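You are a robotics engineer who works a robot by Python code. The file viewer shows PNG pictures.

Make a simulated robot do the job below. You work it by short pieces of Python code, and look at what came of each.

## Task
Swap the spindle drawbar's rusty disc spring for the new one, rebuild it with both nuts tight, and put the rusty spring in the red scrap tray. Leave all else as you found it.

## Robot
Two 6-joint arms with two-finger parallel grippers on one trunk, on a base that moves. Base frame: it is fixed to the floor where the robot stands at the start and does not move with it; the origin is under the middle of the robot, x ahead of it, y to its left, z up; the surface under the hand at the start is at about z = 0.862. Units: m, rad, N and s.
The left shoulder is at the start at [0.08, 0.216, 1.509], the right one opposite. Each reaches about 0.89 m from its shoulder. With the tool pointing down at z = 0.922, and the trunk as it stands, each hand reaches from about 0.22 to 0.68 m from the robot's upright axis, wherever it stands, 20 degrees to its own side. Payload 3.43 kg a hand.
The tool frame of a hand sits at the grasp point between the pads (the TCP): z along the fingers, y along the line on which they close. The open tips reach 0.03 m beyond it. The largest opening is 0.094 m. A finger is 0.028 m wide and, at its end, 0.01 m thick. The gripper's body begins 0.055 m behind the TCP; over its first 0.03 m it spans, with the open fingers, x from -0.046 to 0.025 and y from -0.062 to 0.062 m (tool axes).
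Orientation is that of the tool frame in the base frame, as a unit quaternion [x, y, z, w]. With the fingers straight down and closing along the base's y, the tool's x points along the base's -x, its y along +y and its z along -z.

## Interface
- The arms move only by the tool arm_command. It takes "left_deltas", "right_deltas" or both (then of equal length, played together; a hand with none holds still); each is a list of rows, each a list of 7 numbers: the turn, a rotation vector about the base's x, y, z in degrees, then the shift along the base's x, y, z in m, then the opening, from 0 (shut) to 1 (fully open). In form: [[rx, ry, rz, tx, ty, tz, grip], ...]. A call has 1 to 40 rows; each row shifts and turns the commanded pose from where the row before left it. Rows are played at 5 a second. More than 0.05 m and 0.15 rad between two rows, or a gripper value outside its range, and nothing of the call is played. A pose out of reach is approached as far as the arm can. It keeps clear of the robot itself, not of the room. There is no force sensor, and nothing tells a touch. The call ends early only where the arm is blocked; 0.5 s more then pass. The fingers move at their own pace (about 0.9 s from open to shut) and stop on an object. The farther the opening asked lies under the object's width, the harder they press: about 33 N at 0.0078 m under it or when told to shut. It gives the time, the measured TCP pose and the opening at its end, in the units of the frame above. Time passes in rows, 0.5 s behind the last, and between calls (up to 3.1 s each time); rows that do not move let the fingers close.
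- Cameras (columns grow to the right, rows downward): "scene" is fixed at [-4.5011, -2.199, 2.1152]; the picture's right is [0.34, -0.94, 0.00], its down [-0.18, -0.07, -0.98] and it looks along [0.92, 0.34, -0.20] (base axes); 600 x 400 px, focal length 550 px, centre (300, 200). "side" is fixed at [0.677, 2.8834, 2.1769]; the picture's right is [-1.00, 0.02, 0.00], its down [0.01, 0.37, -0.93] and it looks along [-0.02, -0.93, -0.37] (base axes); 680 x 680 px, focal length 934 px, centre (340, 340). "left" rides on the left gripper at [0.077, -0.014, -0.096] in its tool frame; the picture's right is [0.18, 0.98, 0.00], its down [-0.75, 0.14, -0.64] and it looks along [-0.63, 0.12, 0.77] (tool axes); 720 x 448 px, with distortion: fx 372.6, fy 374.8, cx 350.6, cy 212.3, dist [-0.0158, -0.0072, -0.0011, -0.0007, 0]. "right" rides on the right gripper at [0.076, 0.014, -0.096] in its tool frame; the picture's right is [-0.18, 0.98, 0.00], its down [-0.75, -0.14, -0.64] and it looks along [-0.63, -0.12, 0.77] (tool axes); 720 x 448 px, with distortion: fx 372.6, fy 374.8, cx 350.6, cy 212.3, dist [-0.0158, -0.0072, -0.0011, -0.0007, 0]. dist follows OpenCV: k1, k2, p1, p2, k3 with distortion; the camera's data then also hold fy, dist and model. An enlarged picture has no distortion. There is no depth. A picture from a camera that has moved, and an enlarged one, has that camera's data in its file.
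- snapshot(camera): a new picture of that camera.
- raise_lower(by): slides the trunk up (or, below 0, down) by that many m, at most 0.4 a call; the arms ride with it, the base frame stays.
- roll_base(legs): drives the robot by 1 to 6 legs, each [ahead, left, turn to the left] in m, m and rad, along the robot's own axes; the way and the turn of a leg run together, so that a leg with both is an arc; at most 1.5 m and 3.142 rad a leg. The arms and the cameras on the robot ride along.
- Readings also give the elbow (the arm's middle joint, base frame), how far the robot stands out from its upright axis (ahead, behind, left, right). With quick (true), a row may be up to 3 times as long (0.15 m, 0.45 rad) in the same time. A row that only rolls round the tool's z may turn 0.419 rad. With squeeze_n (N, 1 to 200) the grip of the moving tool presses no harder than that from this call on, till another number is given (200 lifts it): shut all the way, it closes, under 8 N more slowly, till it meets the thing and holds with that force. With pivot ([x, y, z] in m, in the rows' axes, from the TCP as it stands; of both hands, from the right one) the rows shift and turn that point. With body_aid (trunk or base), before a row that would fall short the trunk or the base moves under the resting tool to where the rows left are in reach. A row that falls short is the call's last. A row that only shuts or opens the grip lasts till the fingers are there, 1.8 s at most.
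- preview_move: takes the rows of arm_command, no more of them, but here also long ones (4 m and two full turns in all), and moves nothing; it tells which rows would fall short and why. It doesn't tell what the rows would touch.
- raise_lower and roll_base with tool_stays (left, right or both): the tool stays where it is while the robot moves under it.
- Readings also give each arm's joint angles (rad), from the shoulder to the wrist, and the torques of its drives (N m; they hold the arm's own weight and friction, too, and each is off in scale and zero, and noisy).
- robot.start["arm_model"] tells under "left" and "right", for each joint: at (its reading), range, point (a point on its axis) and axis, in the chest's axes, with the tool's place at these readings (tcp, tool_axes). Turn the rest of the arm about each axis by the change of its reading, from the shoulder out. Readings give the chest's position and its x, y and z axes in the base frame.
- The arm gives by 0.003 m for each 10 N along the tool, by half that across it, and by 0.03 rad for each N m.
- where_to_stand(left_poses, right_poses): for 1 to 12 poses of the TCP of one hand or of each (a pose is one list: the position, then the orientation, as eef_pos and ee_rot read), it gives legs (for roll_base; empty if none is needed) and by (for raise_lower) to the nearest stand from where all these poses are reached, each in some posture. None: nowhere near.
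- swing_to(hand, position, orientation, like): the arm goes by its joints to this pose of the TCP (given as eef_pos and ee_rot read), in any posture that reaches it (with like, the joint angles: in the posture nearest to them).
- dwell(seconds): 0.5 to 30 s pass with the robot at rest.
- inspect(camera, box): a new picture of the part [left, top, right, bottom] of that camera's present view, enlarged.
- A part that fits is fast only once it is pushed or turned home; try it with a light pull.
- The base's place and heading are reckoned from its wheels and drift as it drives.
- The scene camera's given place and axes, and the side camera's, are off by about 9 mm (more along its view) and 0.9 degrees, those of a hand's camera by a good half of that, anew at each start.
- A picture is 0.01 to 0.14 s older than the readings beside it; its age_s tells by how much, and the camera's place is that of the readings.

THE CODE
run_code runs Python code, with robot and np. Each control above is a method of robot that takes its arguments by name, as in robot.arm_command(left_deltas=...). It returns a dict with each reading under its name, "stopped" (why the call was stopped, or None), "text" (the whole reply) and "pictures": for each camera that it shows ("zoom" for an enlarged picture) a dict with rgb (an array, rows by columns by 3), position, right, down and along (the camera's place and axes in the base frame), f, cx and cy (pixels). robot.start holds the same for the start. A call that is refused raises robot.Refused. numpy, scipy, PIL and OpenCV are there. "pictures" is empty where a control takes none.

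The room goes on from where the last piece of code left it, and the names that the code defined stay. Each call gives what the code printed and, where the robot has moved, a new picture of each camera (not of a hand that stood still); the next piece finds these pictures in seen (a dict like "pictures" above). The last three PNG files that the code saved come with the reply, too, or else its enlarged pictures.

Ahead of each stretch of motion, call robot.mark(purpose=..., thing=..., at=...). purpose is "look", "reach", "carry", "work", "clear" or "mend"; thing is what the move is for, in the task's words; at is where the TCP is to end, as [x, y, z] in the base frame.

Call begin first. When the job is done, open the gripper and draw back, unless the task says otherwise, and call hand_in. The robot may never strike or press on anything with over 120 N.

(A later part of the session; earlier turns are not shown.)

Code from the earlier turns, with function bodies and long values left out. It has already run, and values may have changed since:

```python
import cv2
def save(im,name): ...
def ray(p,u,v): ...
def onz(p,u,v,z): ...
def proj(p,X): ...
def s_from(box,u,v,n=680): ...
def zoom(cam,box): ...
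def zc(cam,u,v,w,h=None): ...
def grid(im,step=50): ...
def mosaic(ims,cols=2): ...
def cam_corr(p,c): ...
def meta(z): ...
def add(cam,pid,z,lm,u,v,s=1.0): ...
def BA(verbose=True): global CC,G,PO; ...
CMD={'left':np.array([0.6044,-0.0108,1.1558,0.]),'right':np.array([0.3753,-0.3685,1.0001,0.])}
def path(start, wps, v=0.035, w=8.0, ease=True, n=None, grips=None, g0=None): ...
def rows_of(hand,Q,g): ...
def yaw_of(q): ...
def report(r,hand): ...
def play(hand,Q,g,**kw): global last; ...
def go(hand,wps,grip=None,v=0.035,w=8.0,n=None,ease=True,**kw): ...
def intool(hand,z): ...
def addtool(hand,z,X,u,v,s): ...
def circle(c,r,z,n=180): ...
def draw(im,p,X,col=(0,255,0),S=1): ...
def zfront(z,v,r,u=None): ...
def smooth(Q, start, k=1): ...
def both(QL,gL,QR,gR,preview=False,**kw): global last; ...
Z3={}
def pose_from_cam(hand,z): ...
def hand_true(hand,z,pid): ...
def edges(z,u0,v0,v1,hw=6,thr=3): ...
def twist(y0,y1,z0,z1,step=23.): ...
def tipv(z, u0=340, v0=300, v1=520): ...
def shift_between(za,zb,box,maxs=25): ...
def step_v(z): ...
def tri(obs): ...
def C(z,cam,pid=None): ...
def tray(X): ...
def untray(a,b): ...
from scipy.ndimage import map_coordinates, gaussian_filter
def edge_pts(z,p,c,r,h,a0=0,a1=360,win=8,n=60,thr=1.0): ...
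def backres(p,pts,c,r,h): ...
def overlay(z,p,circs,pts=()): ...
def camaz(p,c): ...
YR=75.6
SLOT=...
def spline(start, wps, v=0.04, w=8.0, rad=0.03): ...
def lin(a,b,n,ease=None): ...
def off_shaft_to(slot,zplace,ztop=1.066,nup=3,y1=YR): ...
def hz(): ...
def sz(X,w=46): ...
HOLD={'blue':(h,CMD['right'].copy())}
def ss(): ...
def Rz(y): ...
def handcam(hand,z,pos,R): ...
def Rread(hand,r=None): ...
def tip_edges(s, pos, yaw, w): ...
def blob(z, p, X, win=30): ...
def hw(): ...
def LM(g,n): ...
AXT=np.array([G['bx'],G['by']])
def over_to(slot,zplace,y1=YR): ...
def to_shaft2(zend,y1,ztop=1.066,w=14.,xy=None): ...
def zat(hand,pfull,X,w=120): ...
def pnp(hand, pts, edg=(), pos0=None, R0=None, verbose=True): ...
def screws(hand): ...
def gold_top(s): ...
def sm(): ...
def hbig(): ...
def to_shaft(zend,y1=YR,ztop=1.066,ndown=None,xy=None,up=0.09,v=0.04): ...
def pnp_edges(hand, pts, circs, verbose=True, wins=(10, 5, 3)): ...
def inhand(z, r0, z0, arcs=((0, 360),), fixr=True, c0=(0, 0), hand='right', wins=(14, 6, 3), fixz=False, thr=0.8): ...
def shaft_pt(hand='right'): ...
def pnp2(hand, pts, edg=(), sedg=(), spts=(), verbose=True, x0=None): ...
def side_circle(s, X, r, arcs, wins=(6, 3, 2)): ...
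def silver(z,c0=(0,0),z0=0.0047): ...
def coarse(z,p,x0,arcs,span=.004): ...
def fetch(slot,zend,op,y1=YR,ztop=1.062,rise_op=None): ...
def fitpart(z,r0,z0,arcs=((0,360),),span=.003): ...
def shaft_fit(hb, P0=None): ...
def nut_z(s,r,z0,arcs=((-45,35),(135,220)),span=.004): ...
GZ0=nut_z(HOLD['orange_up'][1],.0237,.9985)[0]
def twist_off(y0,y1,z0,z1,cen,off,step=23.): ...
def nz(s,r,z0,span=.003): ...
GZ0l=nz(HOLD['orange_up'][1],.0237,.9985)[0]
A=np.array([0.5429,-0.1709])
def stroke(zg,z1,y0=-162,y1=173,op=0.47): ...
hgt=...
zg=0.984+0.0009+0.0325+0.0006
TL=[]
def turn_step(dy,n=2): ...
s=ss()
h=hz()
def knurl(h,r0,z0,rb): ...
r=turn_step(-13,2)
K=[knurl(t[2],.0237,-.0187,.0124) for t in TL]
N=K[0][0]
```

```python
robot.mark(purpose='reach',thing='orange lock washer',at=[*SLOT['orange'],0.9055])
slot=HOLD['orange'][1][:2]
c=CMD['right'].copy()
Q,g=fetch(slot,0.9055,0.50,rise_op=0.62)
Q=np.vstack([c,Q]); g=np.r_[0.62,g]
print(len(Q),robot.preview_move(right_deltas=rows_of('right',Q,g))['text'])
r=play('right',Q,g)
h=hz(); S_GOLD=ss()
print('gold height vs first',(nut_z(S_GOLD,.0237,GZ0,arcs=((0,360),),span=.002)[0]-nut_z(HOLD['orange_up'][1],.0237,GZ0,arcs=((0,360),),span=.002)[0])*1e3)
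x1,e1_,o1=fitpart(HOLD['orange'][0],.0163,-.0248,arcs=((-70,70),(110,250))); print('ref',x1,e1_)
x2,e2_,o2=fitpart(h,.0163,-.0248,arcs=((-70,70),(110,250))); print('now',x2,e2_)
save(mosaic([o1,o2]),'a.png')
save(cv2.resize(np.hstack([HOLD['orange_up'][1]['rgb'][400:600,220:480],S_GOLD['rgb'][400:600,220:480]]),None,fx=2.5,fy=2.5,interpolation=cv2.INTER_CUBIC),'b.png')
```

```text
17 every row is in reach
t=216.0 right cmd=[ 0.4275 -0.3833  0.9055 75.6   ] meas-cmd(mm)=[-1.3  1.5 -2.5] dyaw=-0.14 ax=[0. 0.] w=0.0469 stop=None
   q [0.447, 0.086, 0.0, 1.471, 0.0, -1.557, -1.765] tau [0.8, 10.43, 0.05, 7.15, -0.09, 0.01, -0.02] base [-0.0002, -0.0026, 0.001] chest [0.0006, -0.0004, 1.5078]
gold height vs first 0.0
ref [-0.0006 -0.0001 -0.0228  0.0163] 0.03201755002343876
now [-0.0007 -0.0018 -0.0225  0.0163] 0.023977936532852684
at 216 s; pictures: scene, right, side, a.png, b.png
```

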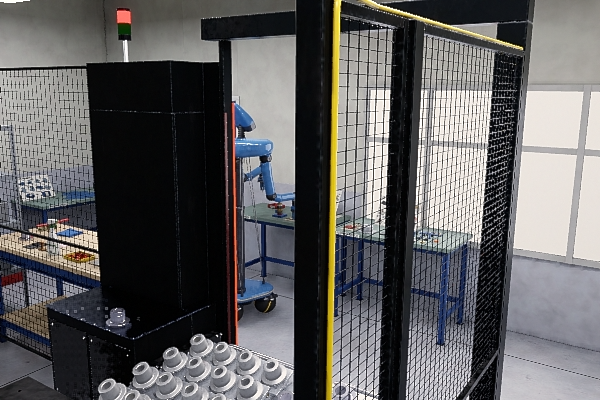

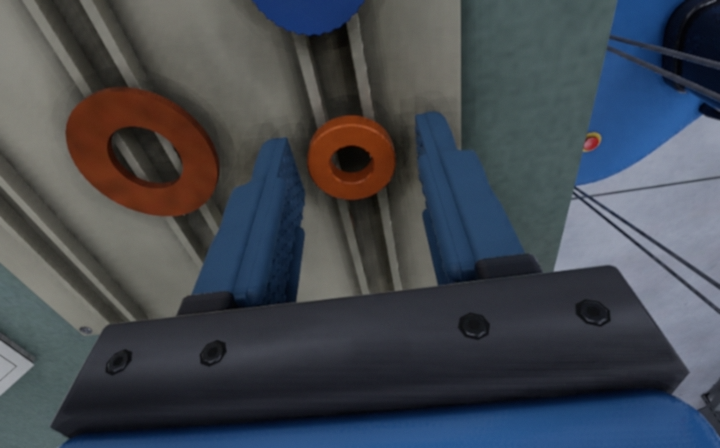

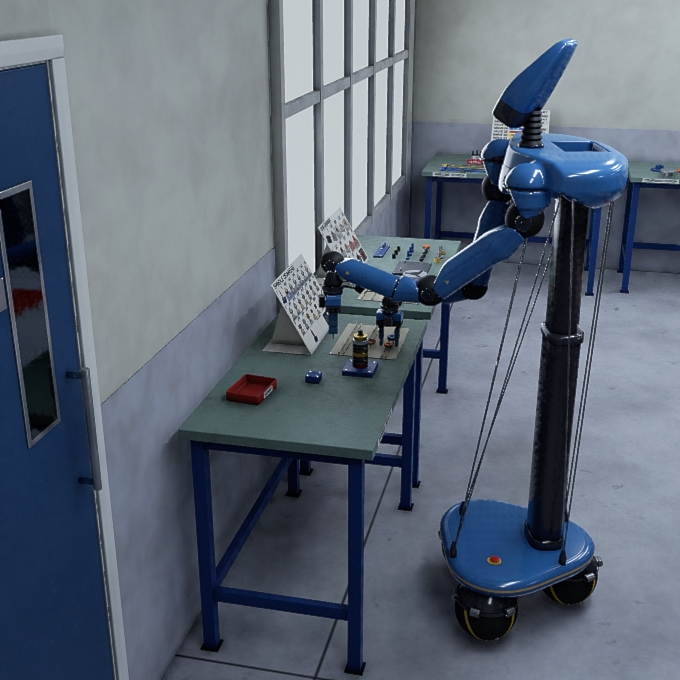

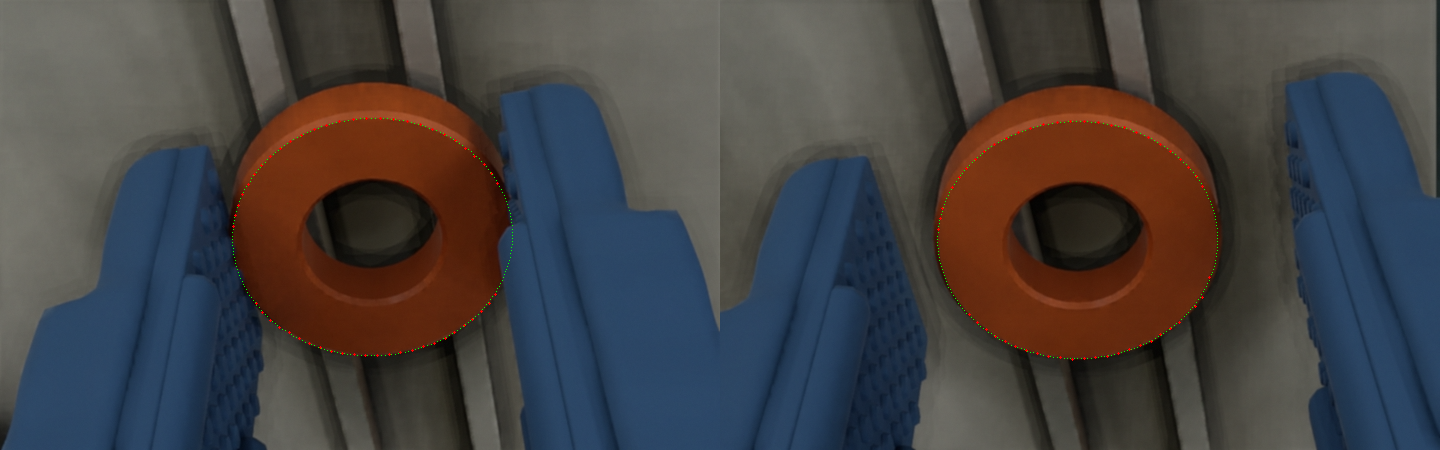

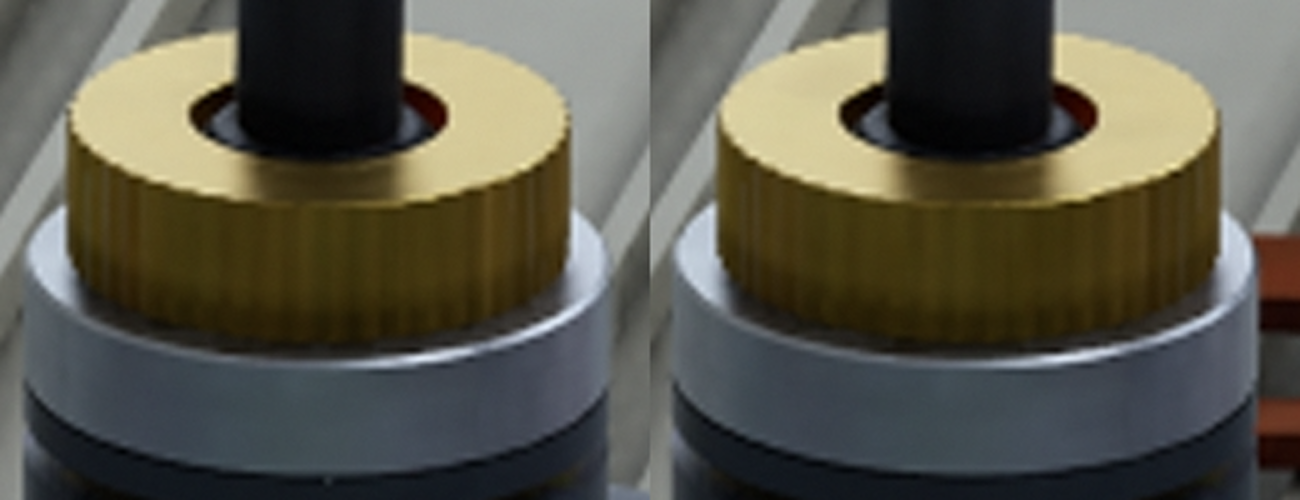

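```python
c=CMD['right'].copy(); c[:3]+=Rz(YR)@np.array([0,-.0011,0])
r=play('right',[c,c],[0.50,0])
A=np.array([0.5441,-0.1702])
Q=to_shaft(1.054,ndown=2,ztop=1.064,up=0.10)
robot.mark(purpose='carry',thing='orange lock washer onto the drawbar',at=[*A,1.031])
r=play('right',Q,0)
pts=screws('right'); h=hz(); s=ss(); hW=hw(); hb=shaft_pt()
x2,e2_,o2=fitpart(h,.0163,-.0228,arcs=((-70,70),(110,250)),span=.002); print('held',x2,e2_)
save(mosaic([grid(z) for z in(o2,hW['rgb'],hb['rgb'],s['rgb'])]),'a.png')
```

```text
t=217.1 right cmd=[ 0.4286 -0.3836  0.9055 75.6   ] meas-cmd(mm)=[-1.4  0.3 -2.1] dyaw=-0.14 ax=[0. 0.] w=0.0323 stop=None
   q [0.449, 0.089, 0.0, 1.466, 0.0, -1.555, -1.766] tau [0.83, 9.85, -0.01, 7.32, -0.17, -0.13, -0.03] base [-0.0002, -0.0026, 0.001] chest [0.0004, -0.0004, 1.5078]
t=220.0 right cmd=[ 0.5441 -0.1702  1.054  75.6   ] meas-cmd(mm)=[ 0.9  0.1 -0.4] dyaw=-0.14 ax=[0. 0.] w=0.0323 stop=None
   q [-0.099, 0.347, 0.0, 1.592, 0.0, -1.937, -1.218] tau [0.57, 13.83, -0.02, 7.59, -0.07, -0.02, -0.07] base [-0.0002, -0.0026, 0.001] chest [0.0005, -0.0007, 1.5078]
b-+ 1.15; b++ 4.42; held [-0.0002  0.     -0.0224  0.0163] 0.06119925024724443
at 220 s; pictures: scene, right, side, a.png
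```

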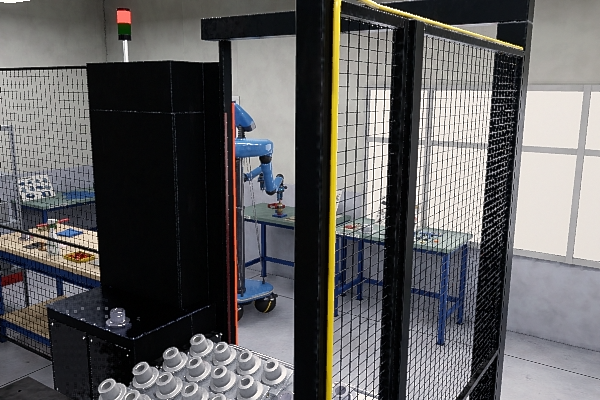

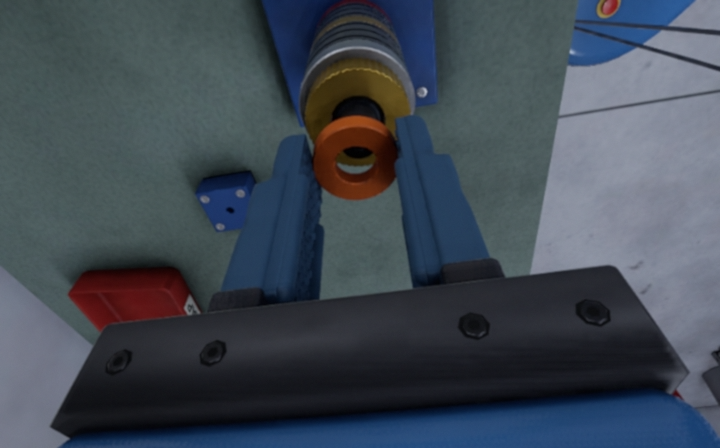

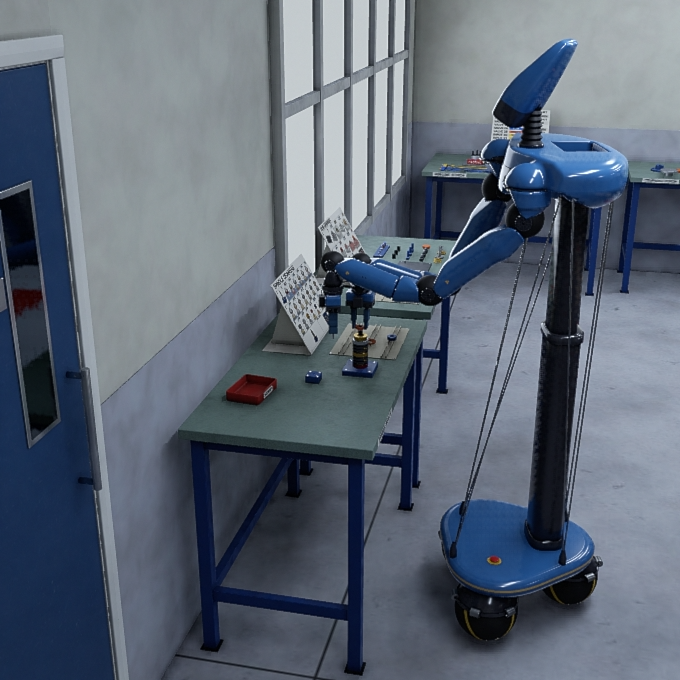

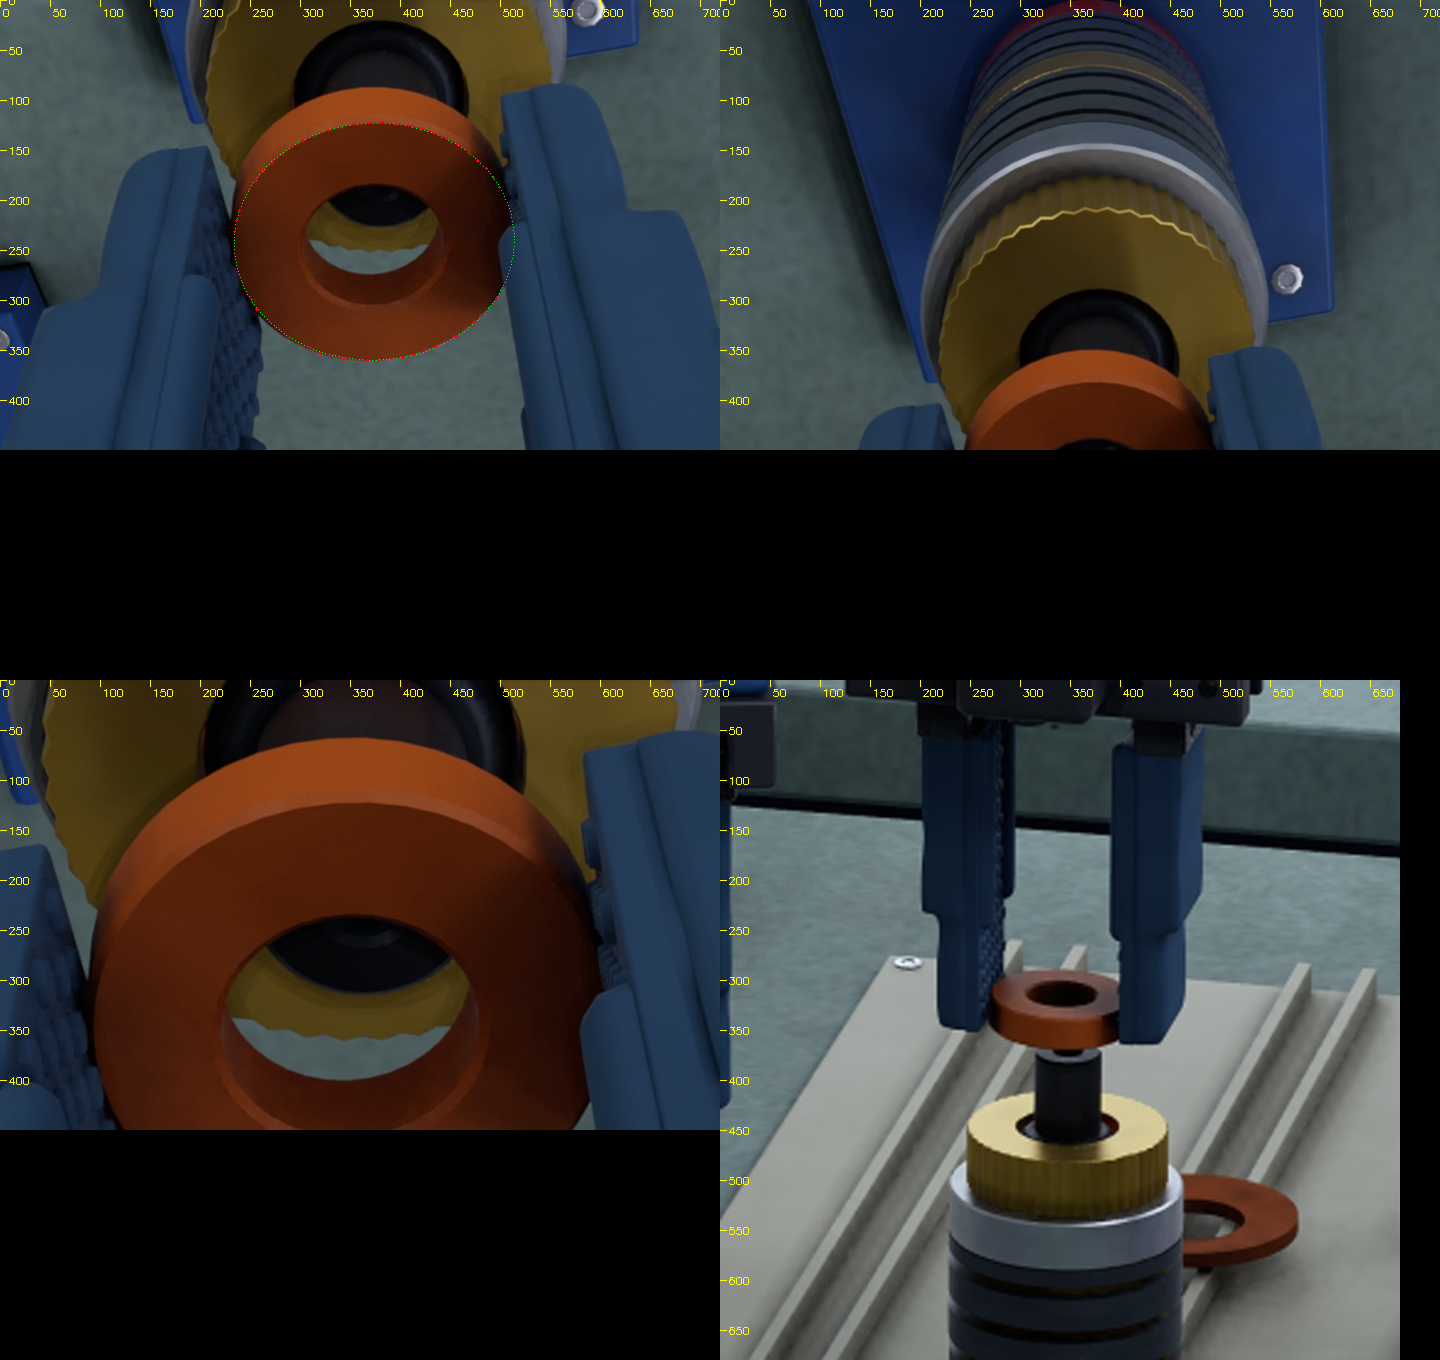

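```python
def locate(h,xpart,s,uv,pts,circs):
    P,R,E=pnp_edges('right',pts,circs,wins=(8,4,3))
    p=handcam('right',h,P,R); q=proj(handcam('right',h,[0,0,0],np.eye(3)),xpart[:3])[0]
    X,e=tri([(p,*q),(C(s,'side'),*uv)])
    print('part centre',X,'off axis mm',((X[:2]-AXT)*1e3).round(2),'in hand',R.T@(X-P),e)
    return X,P,R,E
uv,o=side_circle(s,[0.5452,-0.171,1.031],.0088,((0,360),),wins=(5,3,2)); print(uv)
X,P,Rr,E=locate(h,x2,s,uv,pts,[(hW,.0123,.9981,-75,75),(hb,.0078,1.0165,135,225)])
save(mosaic([cv2.resize(o[250:420,230:470],None,fx=3,fy=3),overlay(hW,handcam('right',hW,P,Rr),[(AXT,.0123,.9981)],[E[0][4]]),overlay(hb,handcam('right',hb,P,Rr),[(AXT,.0078,1.0165)],[E[1][4]])]),'a.png')
```

```text
[342.778 313.948]
pose [ 0.5453 -0.1705  1.0548] off axis mm [1.67 0.68] true-cmd [ 1.23 -0.27  0.77] sd [0.13 0.21 0.36] tilt [ 0.0013 -0.0008] cost 3.49
part centre [ 0.5452 -0.1704  1.0319] off axis mm [1.57 0.78] in hand [ 0.0001  0.0002 -0.0229] [array([ 1.3, -0.5]), array([-0.7, -0.1])]
at 220 s; pictures: a.png
```

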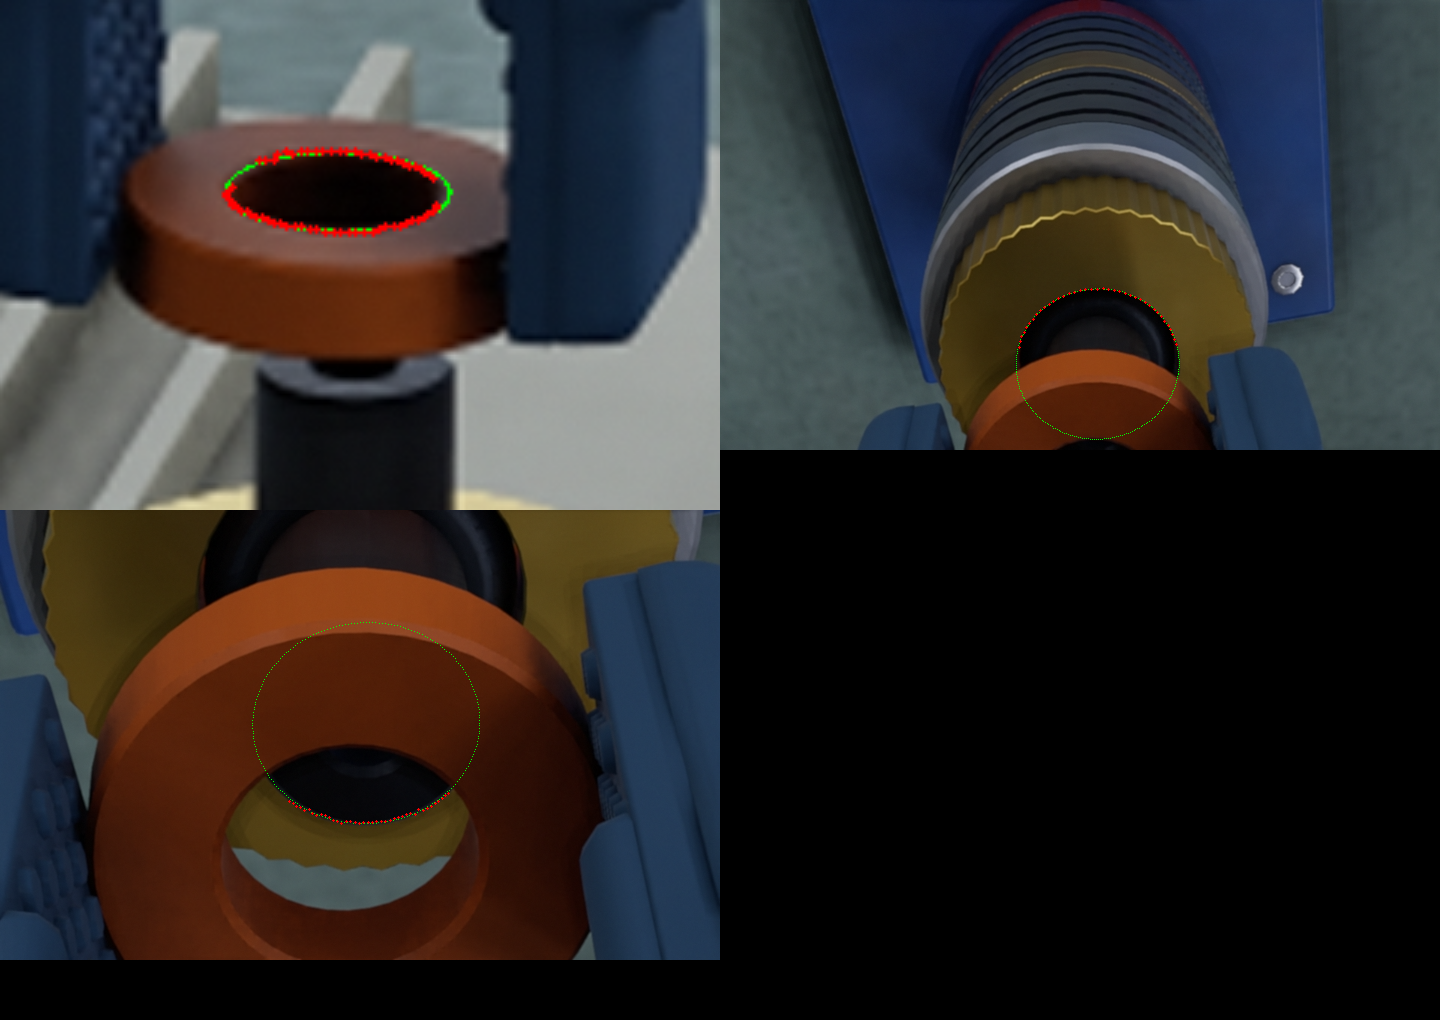

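```python
c=CMD['right'].copy(); c[:3]+=[-0.0014,-0.0008,-0.004]
r=play('right',[c],0)
pts=screws('right'); s=ss(); hW=hw(); hb=shaft_pt()
uv,o=side_circle(s,[0.5438,-0.1712,1.0279],.0086,((0,360),),wins=(5,3,2))
X,P,Rr,E=locate(h,x2,s,uv,pts,[(hW,.0123,.9981,-70,70),(hb,.0078,1.0165,130,230)])
off=X[:2]-AXT
if np.linalg.norm(off)<0.0009:
    c1=c.copy(); c1[:2]-=0.7*off; c1[2]-=0.003; c2=c1.copy(); c2[2]=c[2]-0.010
    r=play('right',np.vstack([c1,lin(c1,c2,2)]),0)
    s1=ss(); d=shift_between(s,s1,(225,150,275,260),maxs=50); print('sank',d)
    if d[0]<-8.5:
        c3=c2.copy(); c3[2]=c[2]-(X[2]-1.0062)-0.0008
        r=play('right',lin(c2,c3,3,[1.3,1,.5]),0)
s=ss(); h=hz(); save(mosaic([h['rgb'],s['rgb']]),'a.png')
print(edges(s,348,400,500),edges(Z3['s'],348,400,500))
```

```text
t=221.2 right cmd=[ 0.5427 -0.171   1.05   75.6   ] meas-cmd(mm)=[-0.2 -0.   2.4] dyaw=-0.14 ax=[0. 0.] w=0.0323 stop=None
   q [-0.098, 0.339, 0.0, 1.593, 0.0, -1.934, -1.22] tau [0.68, 14.38, 0.1, 7.15, -0.05, -0.12, -0.04] base [-0.0002, -0.0026, 0.001] chest [0.0006, -0.0005, 1.5078]
b-+ 1.16; b++ 4.74; pose [ 0.5432 -0.1714  1.0522] off axis mm [-0.44 -0.24] true-cmd [ 0.52 -0.39  2.15] sd [0.13 0.2  0.35] tilt [ 0.0015 -0.0011] cost 3.55
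part centre [ 0.5433 -0.1711  1.029 ] off axis mm [-0.38  0.03] in hand [ 0.0003  0.0001 -0.0232] [array([ 0.7, -0.3]), array([-0.4, -0.1])]
t=222.3 right cmd=[ 0.543 -0.171  1.04  75.6  ] meas-cmd(mm)=[ 1.1  1.2 -0.3] dyaw=-0.14 ax=[-0.0032 -0.0024] w=0.0323 stop=None
   q [-0.099, 0.332, 0.0, 1.567, -0.002, -1.901, -1.218] tau [-0.42, 13.64, -0.02, 7.47, 0.15, 0.06, 0.02] base [-0.0002, -0.0026, 0.001] chest [0.0012, -0.0005, 1.508]
sank (np.float64(-12.363094190249639), np.float32(0.95312226))
t=223.2 right cmd=[ 0.543  -0.171   1.0264 75.6   ] meas-cmd(mm)=[0.2 1.3 2.7] dyaw=-0.14 ax=[0.0016 0.0012] w=0.0323 stop=None
   q [-0.096, 0.33, 0.0, 1.532, 0.002, -1.862, -1.222] tau [0.36, 9.61, -0.04, 4.52, 0.24, -0.08, 0.03] base [-0.0003, -0.0026, 0.001] chest [-0.0008, 0.0002, 1.5082]
[(426.2, 18), (437.7, 10), (442.9, 13), (456.2, 4), (458.8, 3), (467.3, 9), (470.8, 5), (475.2, 6), (479.6, 11), (482.7, 4)] [(442.4, 18), (468.7, 4), (475.6, 9), (479.4, 9), (482.6, 4)]
at 223 s; pictures: scene, right, side, a.png
```

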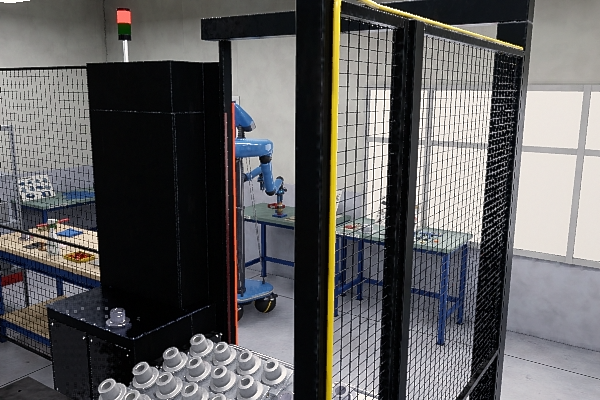

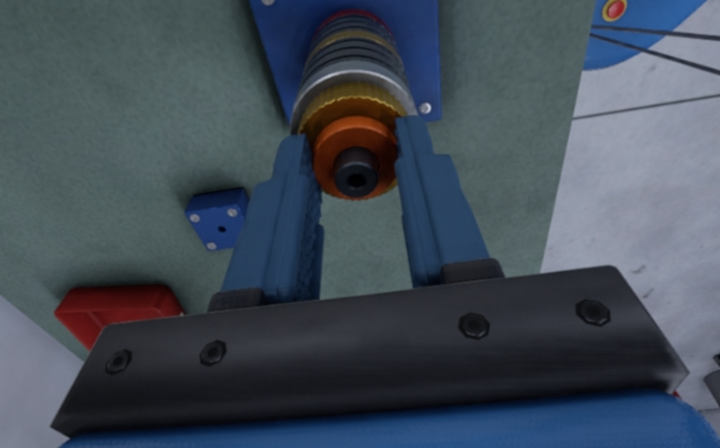

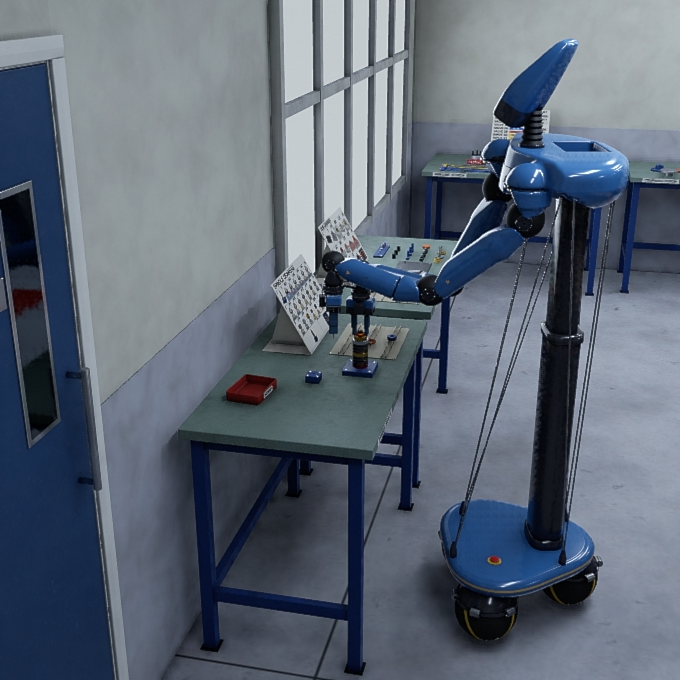

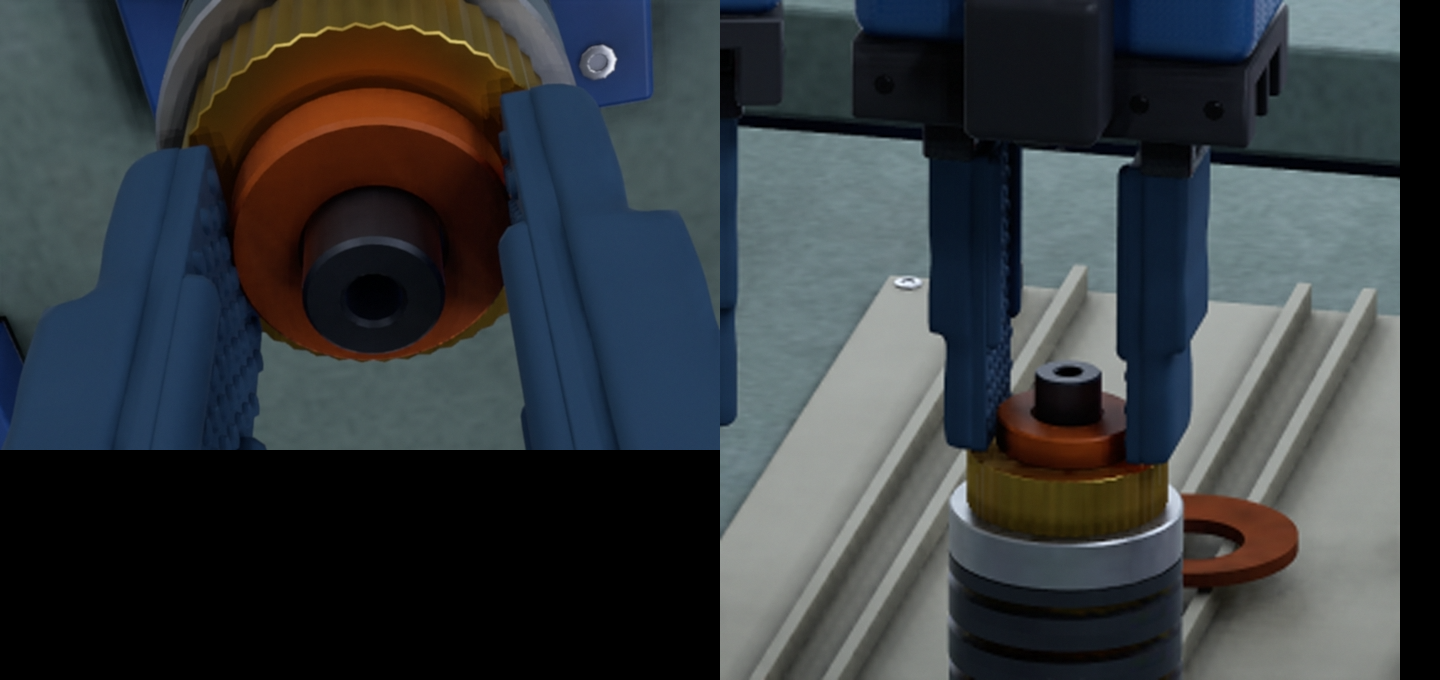

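```python
slot=HOLD['blue'][1][:2]
robot.mark(purpose='reach',thing='blue lock nut',at=[*slot,0.9058])
c=CMD['right'].copy(); c1=c+[0,0,0.0028,0]
keep=CMD['right'].copy(); CMD['right']=c1.copy()
Q,g=fetch(slot,0.9062,0.52,rise_op=0.50); CMD['right']=keep
Q=np.vstack([c1,c1,Q]); g=np.r_[0,0.50,g]
print(len(Q),robot.preview_move(right_deltas=rows_of('right',Q,g))['text'])
r=play('right',Q,g)
h=hz(); S_OR=ss()
x1,e1_,o1=fitpart(HOLD['blue'][0],.0084,-.0188); print('ref',x1,e1_)
x2,e2_,o2=fitpart(h,.0084,-.0188); print('now',x2,e2_)
save(mosaic([o1,o2,S_OR['rgb']]),'a.png')
```

```text
17 every row is in reach
t=227.4 right cmd=[ 0.4114 -0.4463  0.9062 75.6   ] meas-cmd(mm)=[0.5 0.8 1.6] dyaw=0.02 ax=[-0.0005  0.0072] w=0.049 stop=None
   q [0.607, 0.14, 0.0, 1.415, 0.003, -1.557, -1.927] tau [0.35, 10.51, 0.04, 7.66, -0.07, -0.08, -0.02] base [-0.0002, -0.0026, 0.001] chest [0.0005, 0.0011, 1.5081]
ref [ 0.0004 -0.0003 -0.0209  0.0084] 0.030167729626152245
now [-0.0009 -0.0004 -0.0234  0.0084] 0.028629650289643815
at 227 s; pictures: scene, right, side, a.png
```

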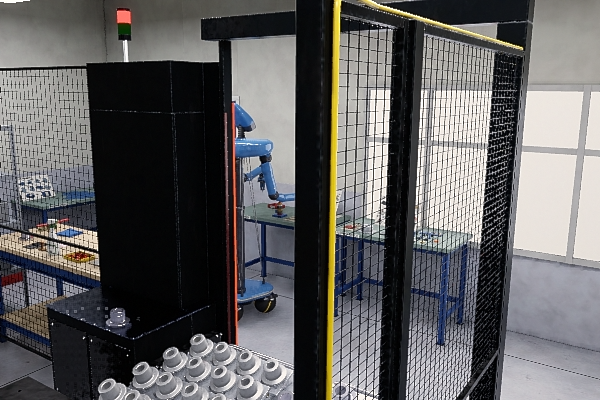

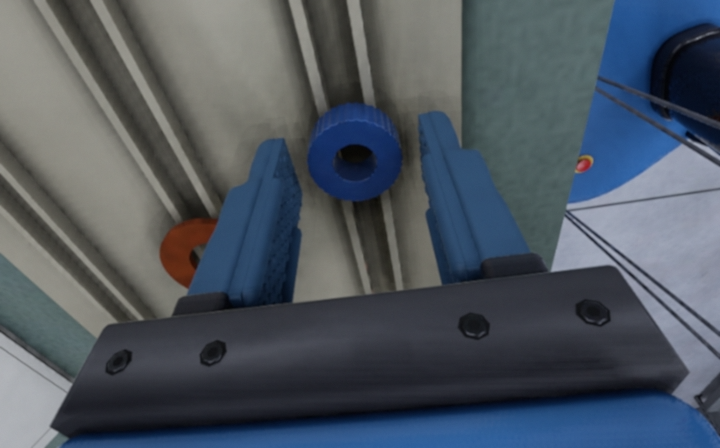

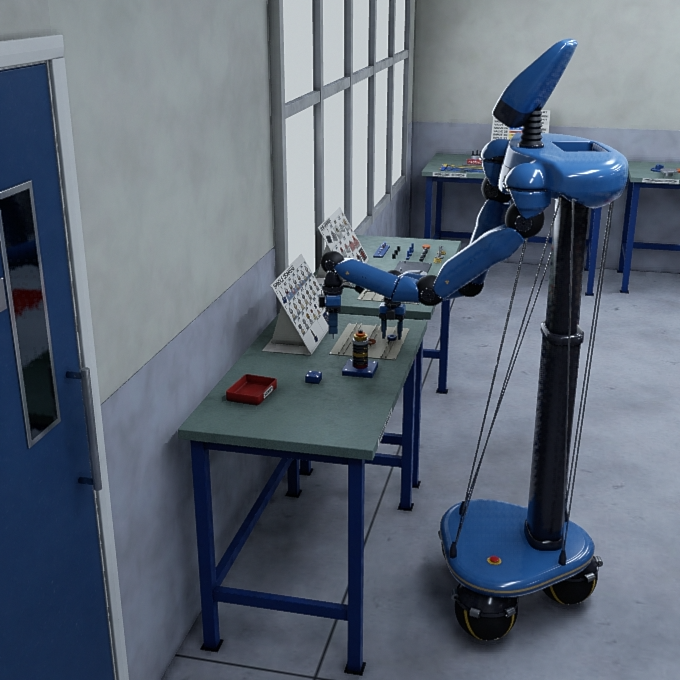

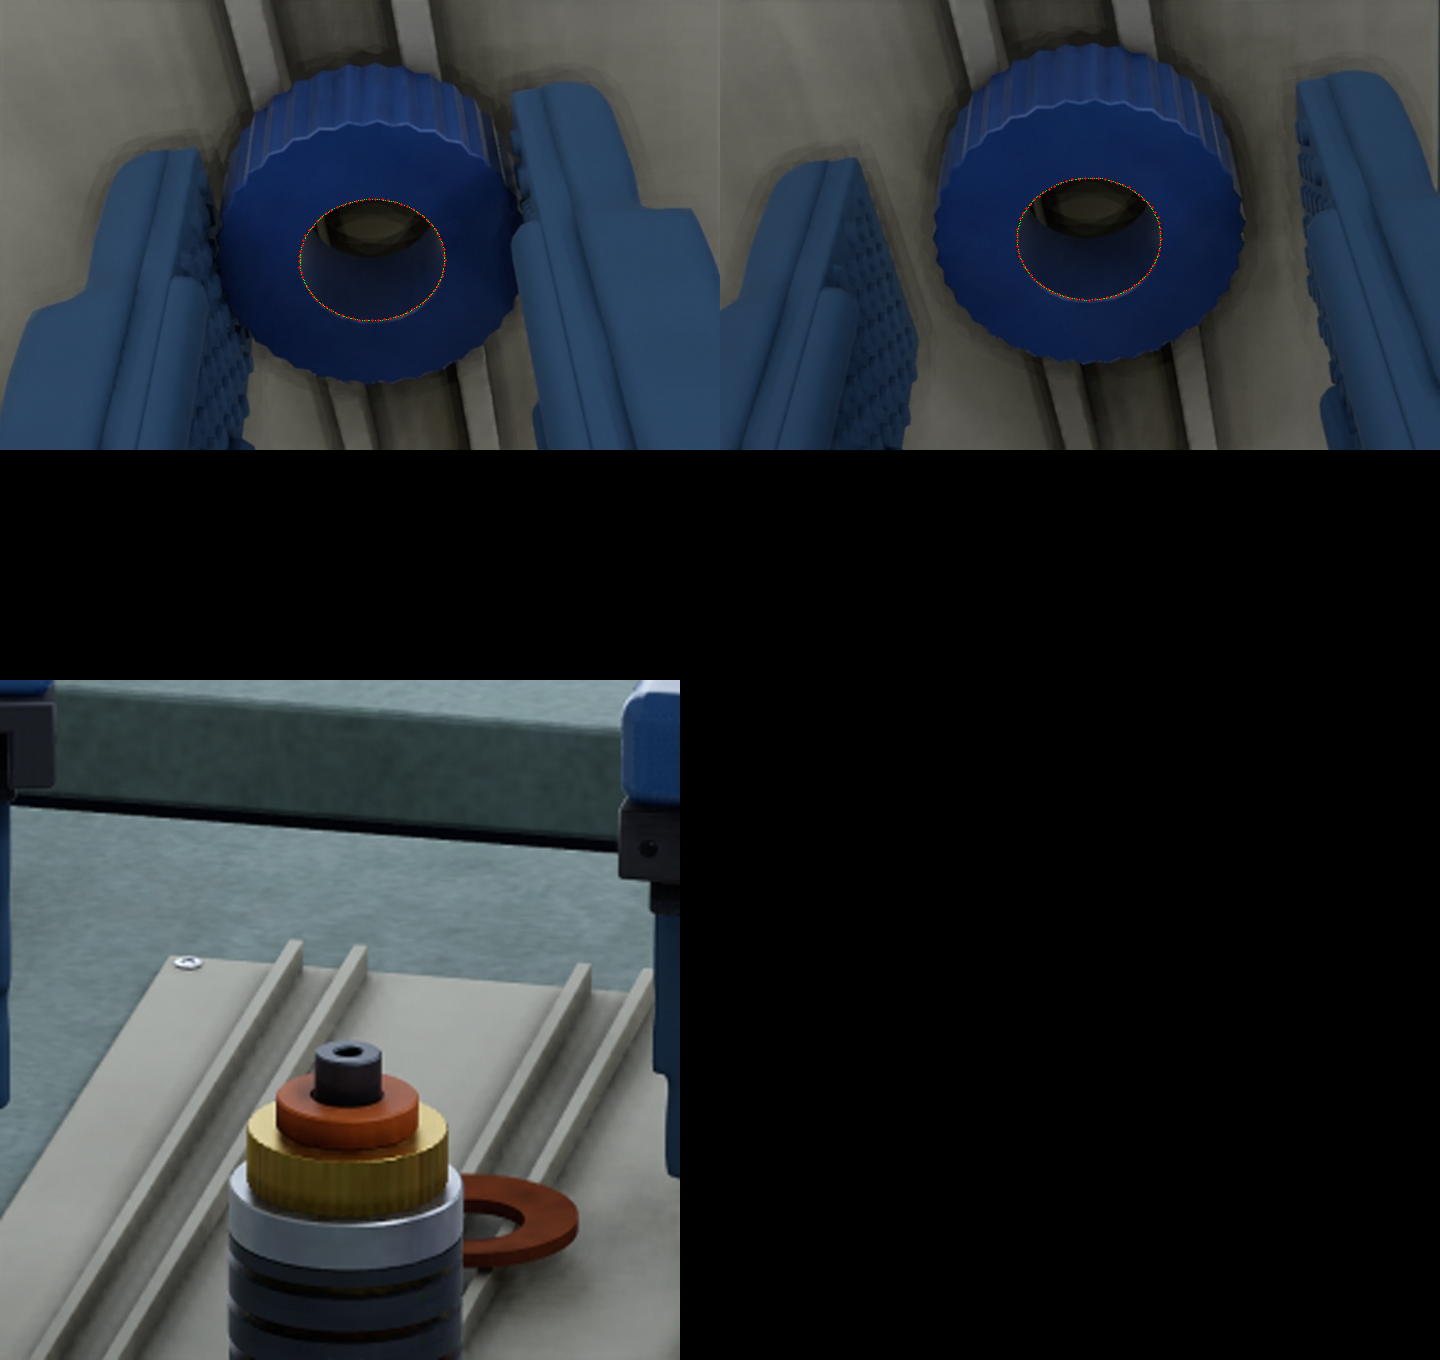

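```python
c=CMD['right'].copy(); c[:3]+=Rz(YR)@np.array([-.0014,-.0001,-.0020])
r=play('right',[c,c],[0.52,0])
h=hz(); x2,e2_,o2=fitpart(h,.00826,-.0188); print('held',x2,e2_)
off=x2[:2].copy()
A=np.array([0.5430,-0.1707]); xy=A-(Rz(173)@np.r_[off,0])[:2]
Q=to_shaft2(1.0545,173,ztop=1.064,w=8.3,xy=xy)
print(len(Q),robot.preview_move(right_deltas=rows_of('right',Q,0))['text'])
robot.mark(purpose='carry',thing='blue lock nut onto the drawbar',at=[*A,1.044])
r=play('right',Q,0)
pts=screws('right'); h=hz(); s=ss(); hW=hw()
x2,e2_,o2=fitpart(h,.00826,x2[2],span=.002); print('held',x2,e2_)
save(mosaic([grid(z) for z in(o2,hW['rgb'],s['rgb'])]),'a.png')
```

```text
t=228.5 right cmd=[ 0.4112 -0.4476  0.9042 75.6   ] meas-cmd(mm)=[-0.3  0.2  0.3] dyaw=0.02 ax=[-0.0005  0.0072] w=0.035 stop=None
   q [0.613, 0.141, 0.0, 1.405, 0.005, -1.552, -1.934] tau [0.95, 10.14, 0.09, 6.91, -0.38, -0.17, 0.0] base [-0.0002, -0.0026, 0.001] chest [0.0005, 0.0013, 1.5081]
held [-0.0005 -0.0001 -0.0193  0.0083] 0.029822024825286453
17 every row is in reach
t=232.3 right cmd=[  0.5425  -0.1707   1.0545 173.    ] meas-cmd(mm)=[-0.6  0.3  0. ] dyaw=0.01 ax=[-0.0044 -0.0057] w=0.0 stop=None
   q [-0.101, 0.339, 0.0, 1.602, -0.005, -1.944, -2.92] tau [0.73, 14.26, 0.1, 7.31, -0.05, 0.0, 0.02] base [-0.0002, -0.0026, 0.001] chest [0.0005, 0.0012, 1.5081]
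b-- 4.25; b-+ 4.06; held [ 0.0003  0.002  -0.0191  0.0083] 0.05577742003739193
at 232 s; pictures: scene, right, side, a.png
```

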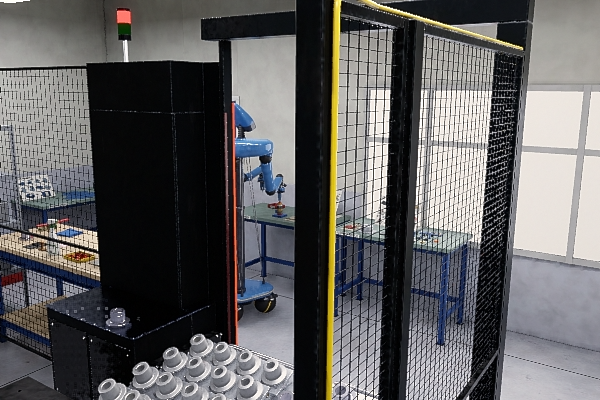

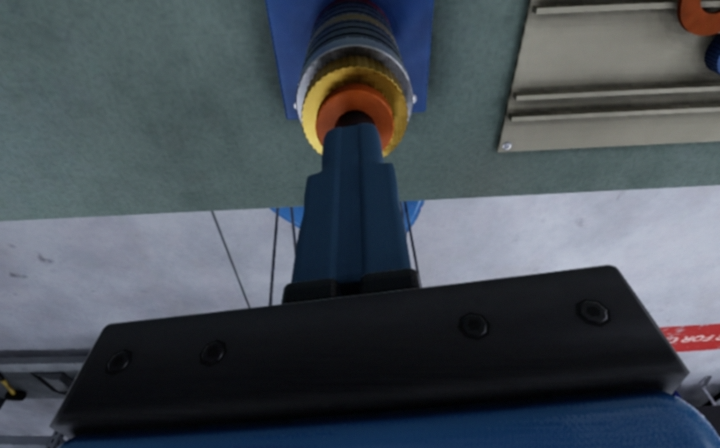

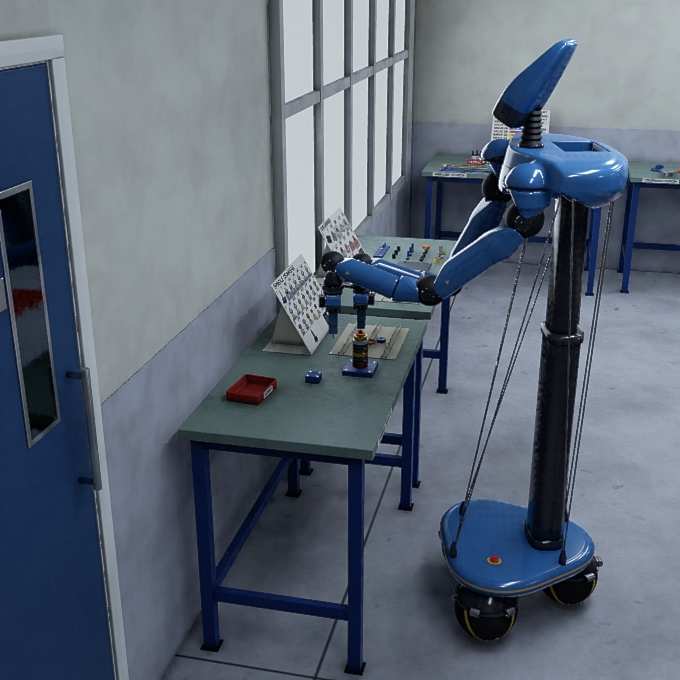

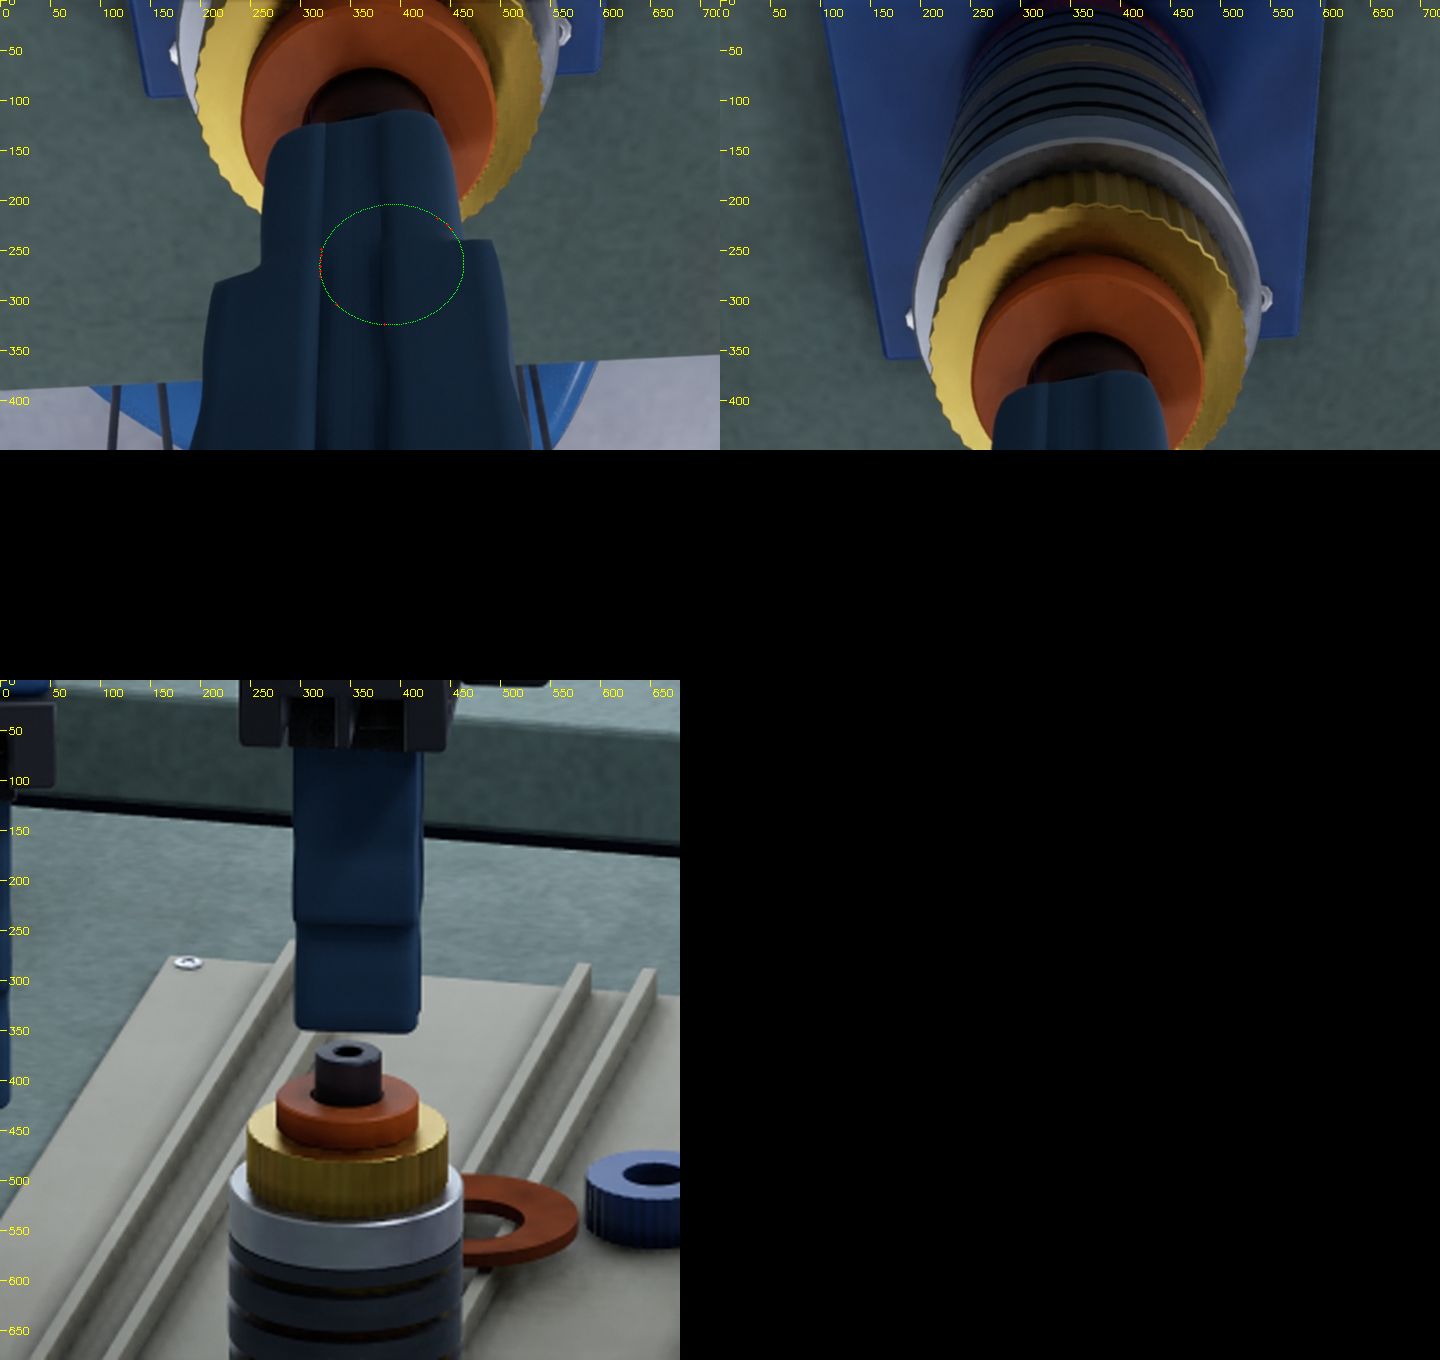

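```python
print(Q)
sN=sz([0.46,-0.43,0.88]); hN=zoom('right',[600,0,720,112])
save(mosaic([grid(sN['rgb']),grid(hN['rgb'])]),'a.png')
print(last['text'])
```

```text
[[  0.4112  -0.4476   0.9174  75.6   ]
 [  0.4112  -0.4476   0.9436  80.6952]
 [  0.4116  -0.4467   0.9655  88.5287]
 [  0.4173  -0.4347   0.9846  96.3622]
 [  0.4305  -0.4068   0.9993 104.0205]
 [  0.4459  -0.3745   1.0112 111.1093]
 [  0.4612  -0.3421   1.0231 118.1981]
 [  0.4765  -0.3097   1.0351 125.287 ]
 [  0.4919  -0.2774   1.047  132.3758]
 [  0.5056  -0.2485   1.0558 140.0993]
 [  0.5155  -0.2275   1.0594 147.9328]
 [  0.524   -0.2096   1.061  155.7663]
 [  0.5324  -0.1919   1.0623 163.5998]
 [  0.5395  -0.1769   1.0635 170.2583]
 [  0.5425  -0.1707   1.064  173.    ]
 [  0.5425  -0.1707   1.0577 173.    ]
 [  0.5425  -0.1707   1.0545 173.    ]]
clock: 232.3
left_eef_pos: [0.6432, 0.0619, 1.1291]
left_ee_rot: [-0.001, 1.0, 0.002, -0.001]
left_width: 0.0145
left_joint angles: [-0.267, 0.738, 0.0, 1.161, -0.003, -1.902, 0.269]
left_joint torques: [-1.05, 16.5, 1.37, 11.12, -0.24, -0.28, 0.07]
left_elbow: [0.3414, 0.1443, 1.2641]
right_eef_pos: [0.5419, -0.1704, 1.0545]
right_ee_rot: [0.998, -0.061, -0.002, 0.003]
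right_width: 0.0
right_joint angles: [-0.101, 0.339, 0.0, 1.602, -0.005, -1.944, -2.92]
right_joint torques: [0.73, 14.26, 0.1, 7.31, -0.05, 0.0, 0.02]
right_elbow: [0.2366, -0.2011, 1.176]
right joints allow a turn about the tool's z of: [5.934, 0.0]
trunk travel left (down, up): [-0.84, 0.0]
robot x, y, heading: [-0.0002, -0.0026, 0.001]
stands out: [0.69, 0.332, 0.304, 0.305]
chest position: [0.0005, 0.0012, 1.5081]
chest axes: [[1.0, 0.0, -0.0004], [0.0, 1.0, 0.0], [0.0004, 0.0, 1.0]]
at 232 s; pictures: a.png
```

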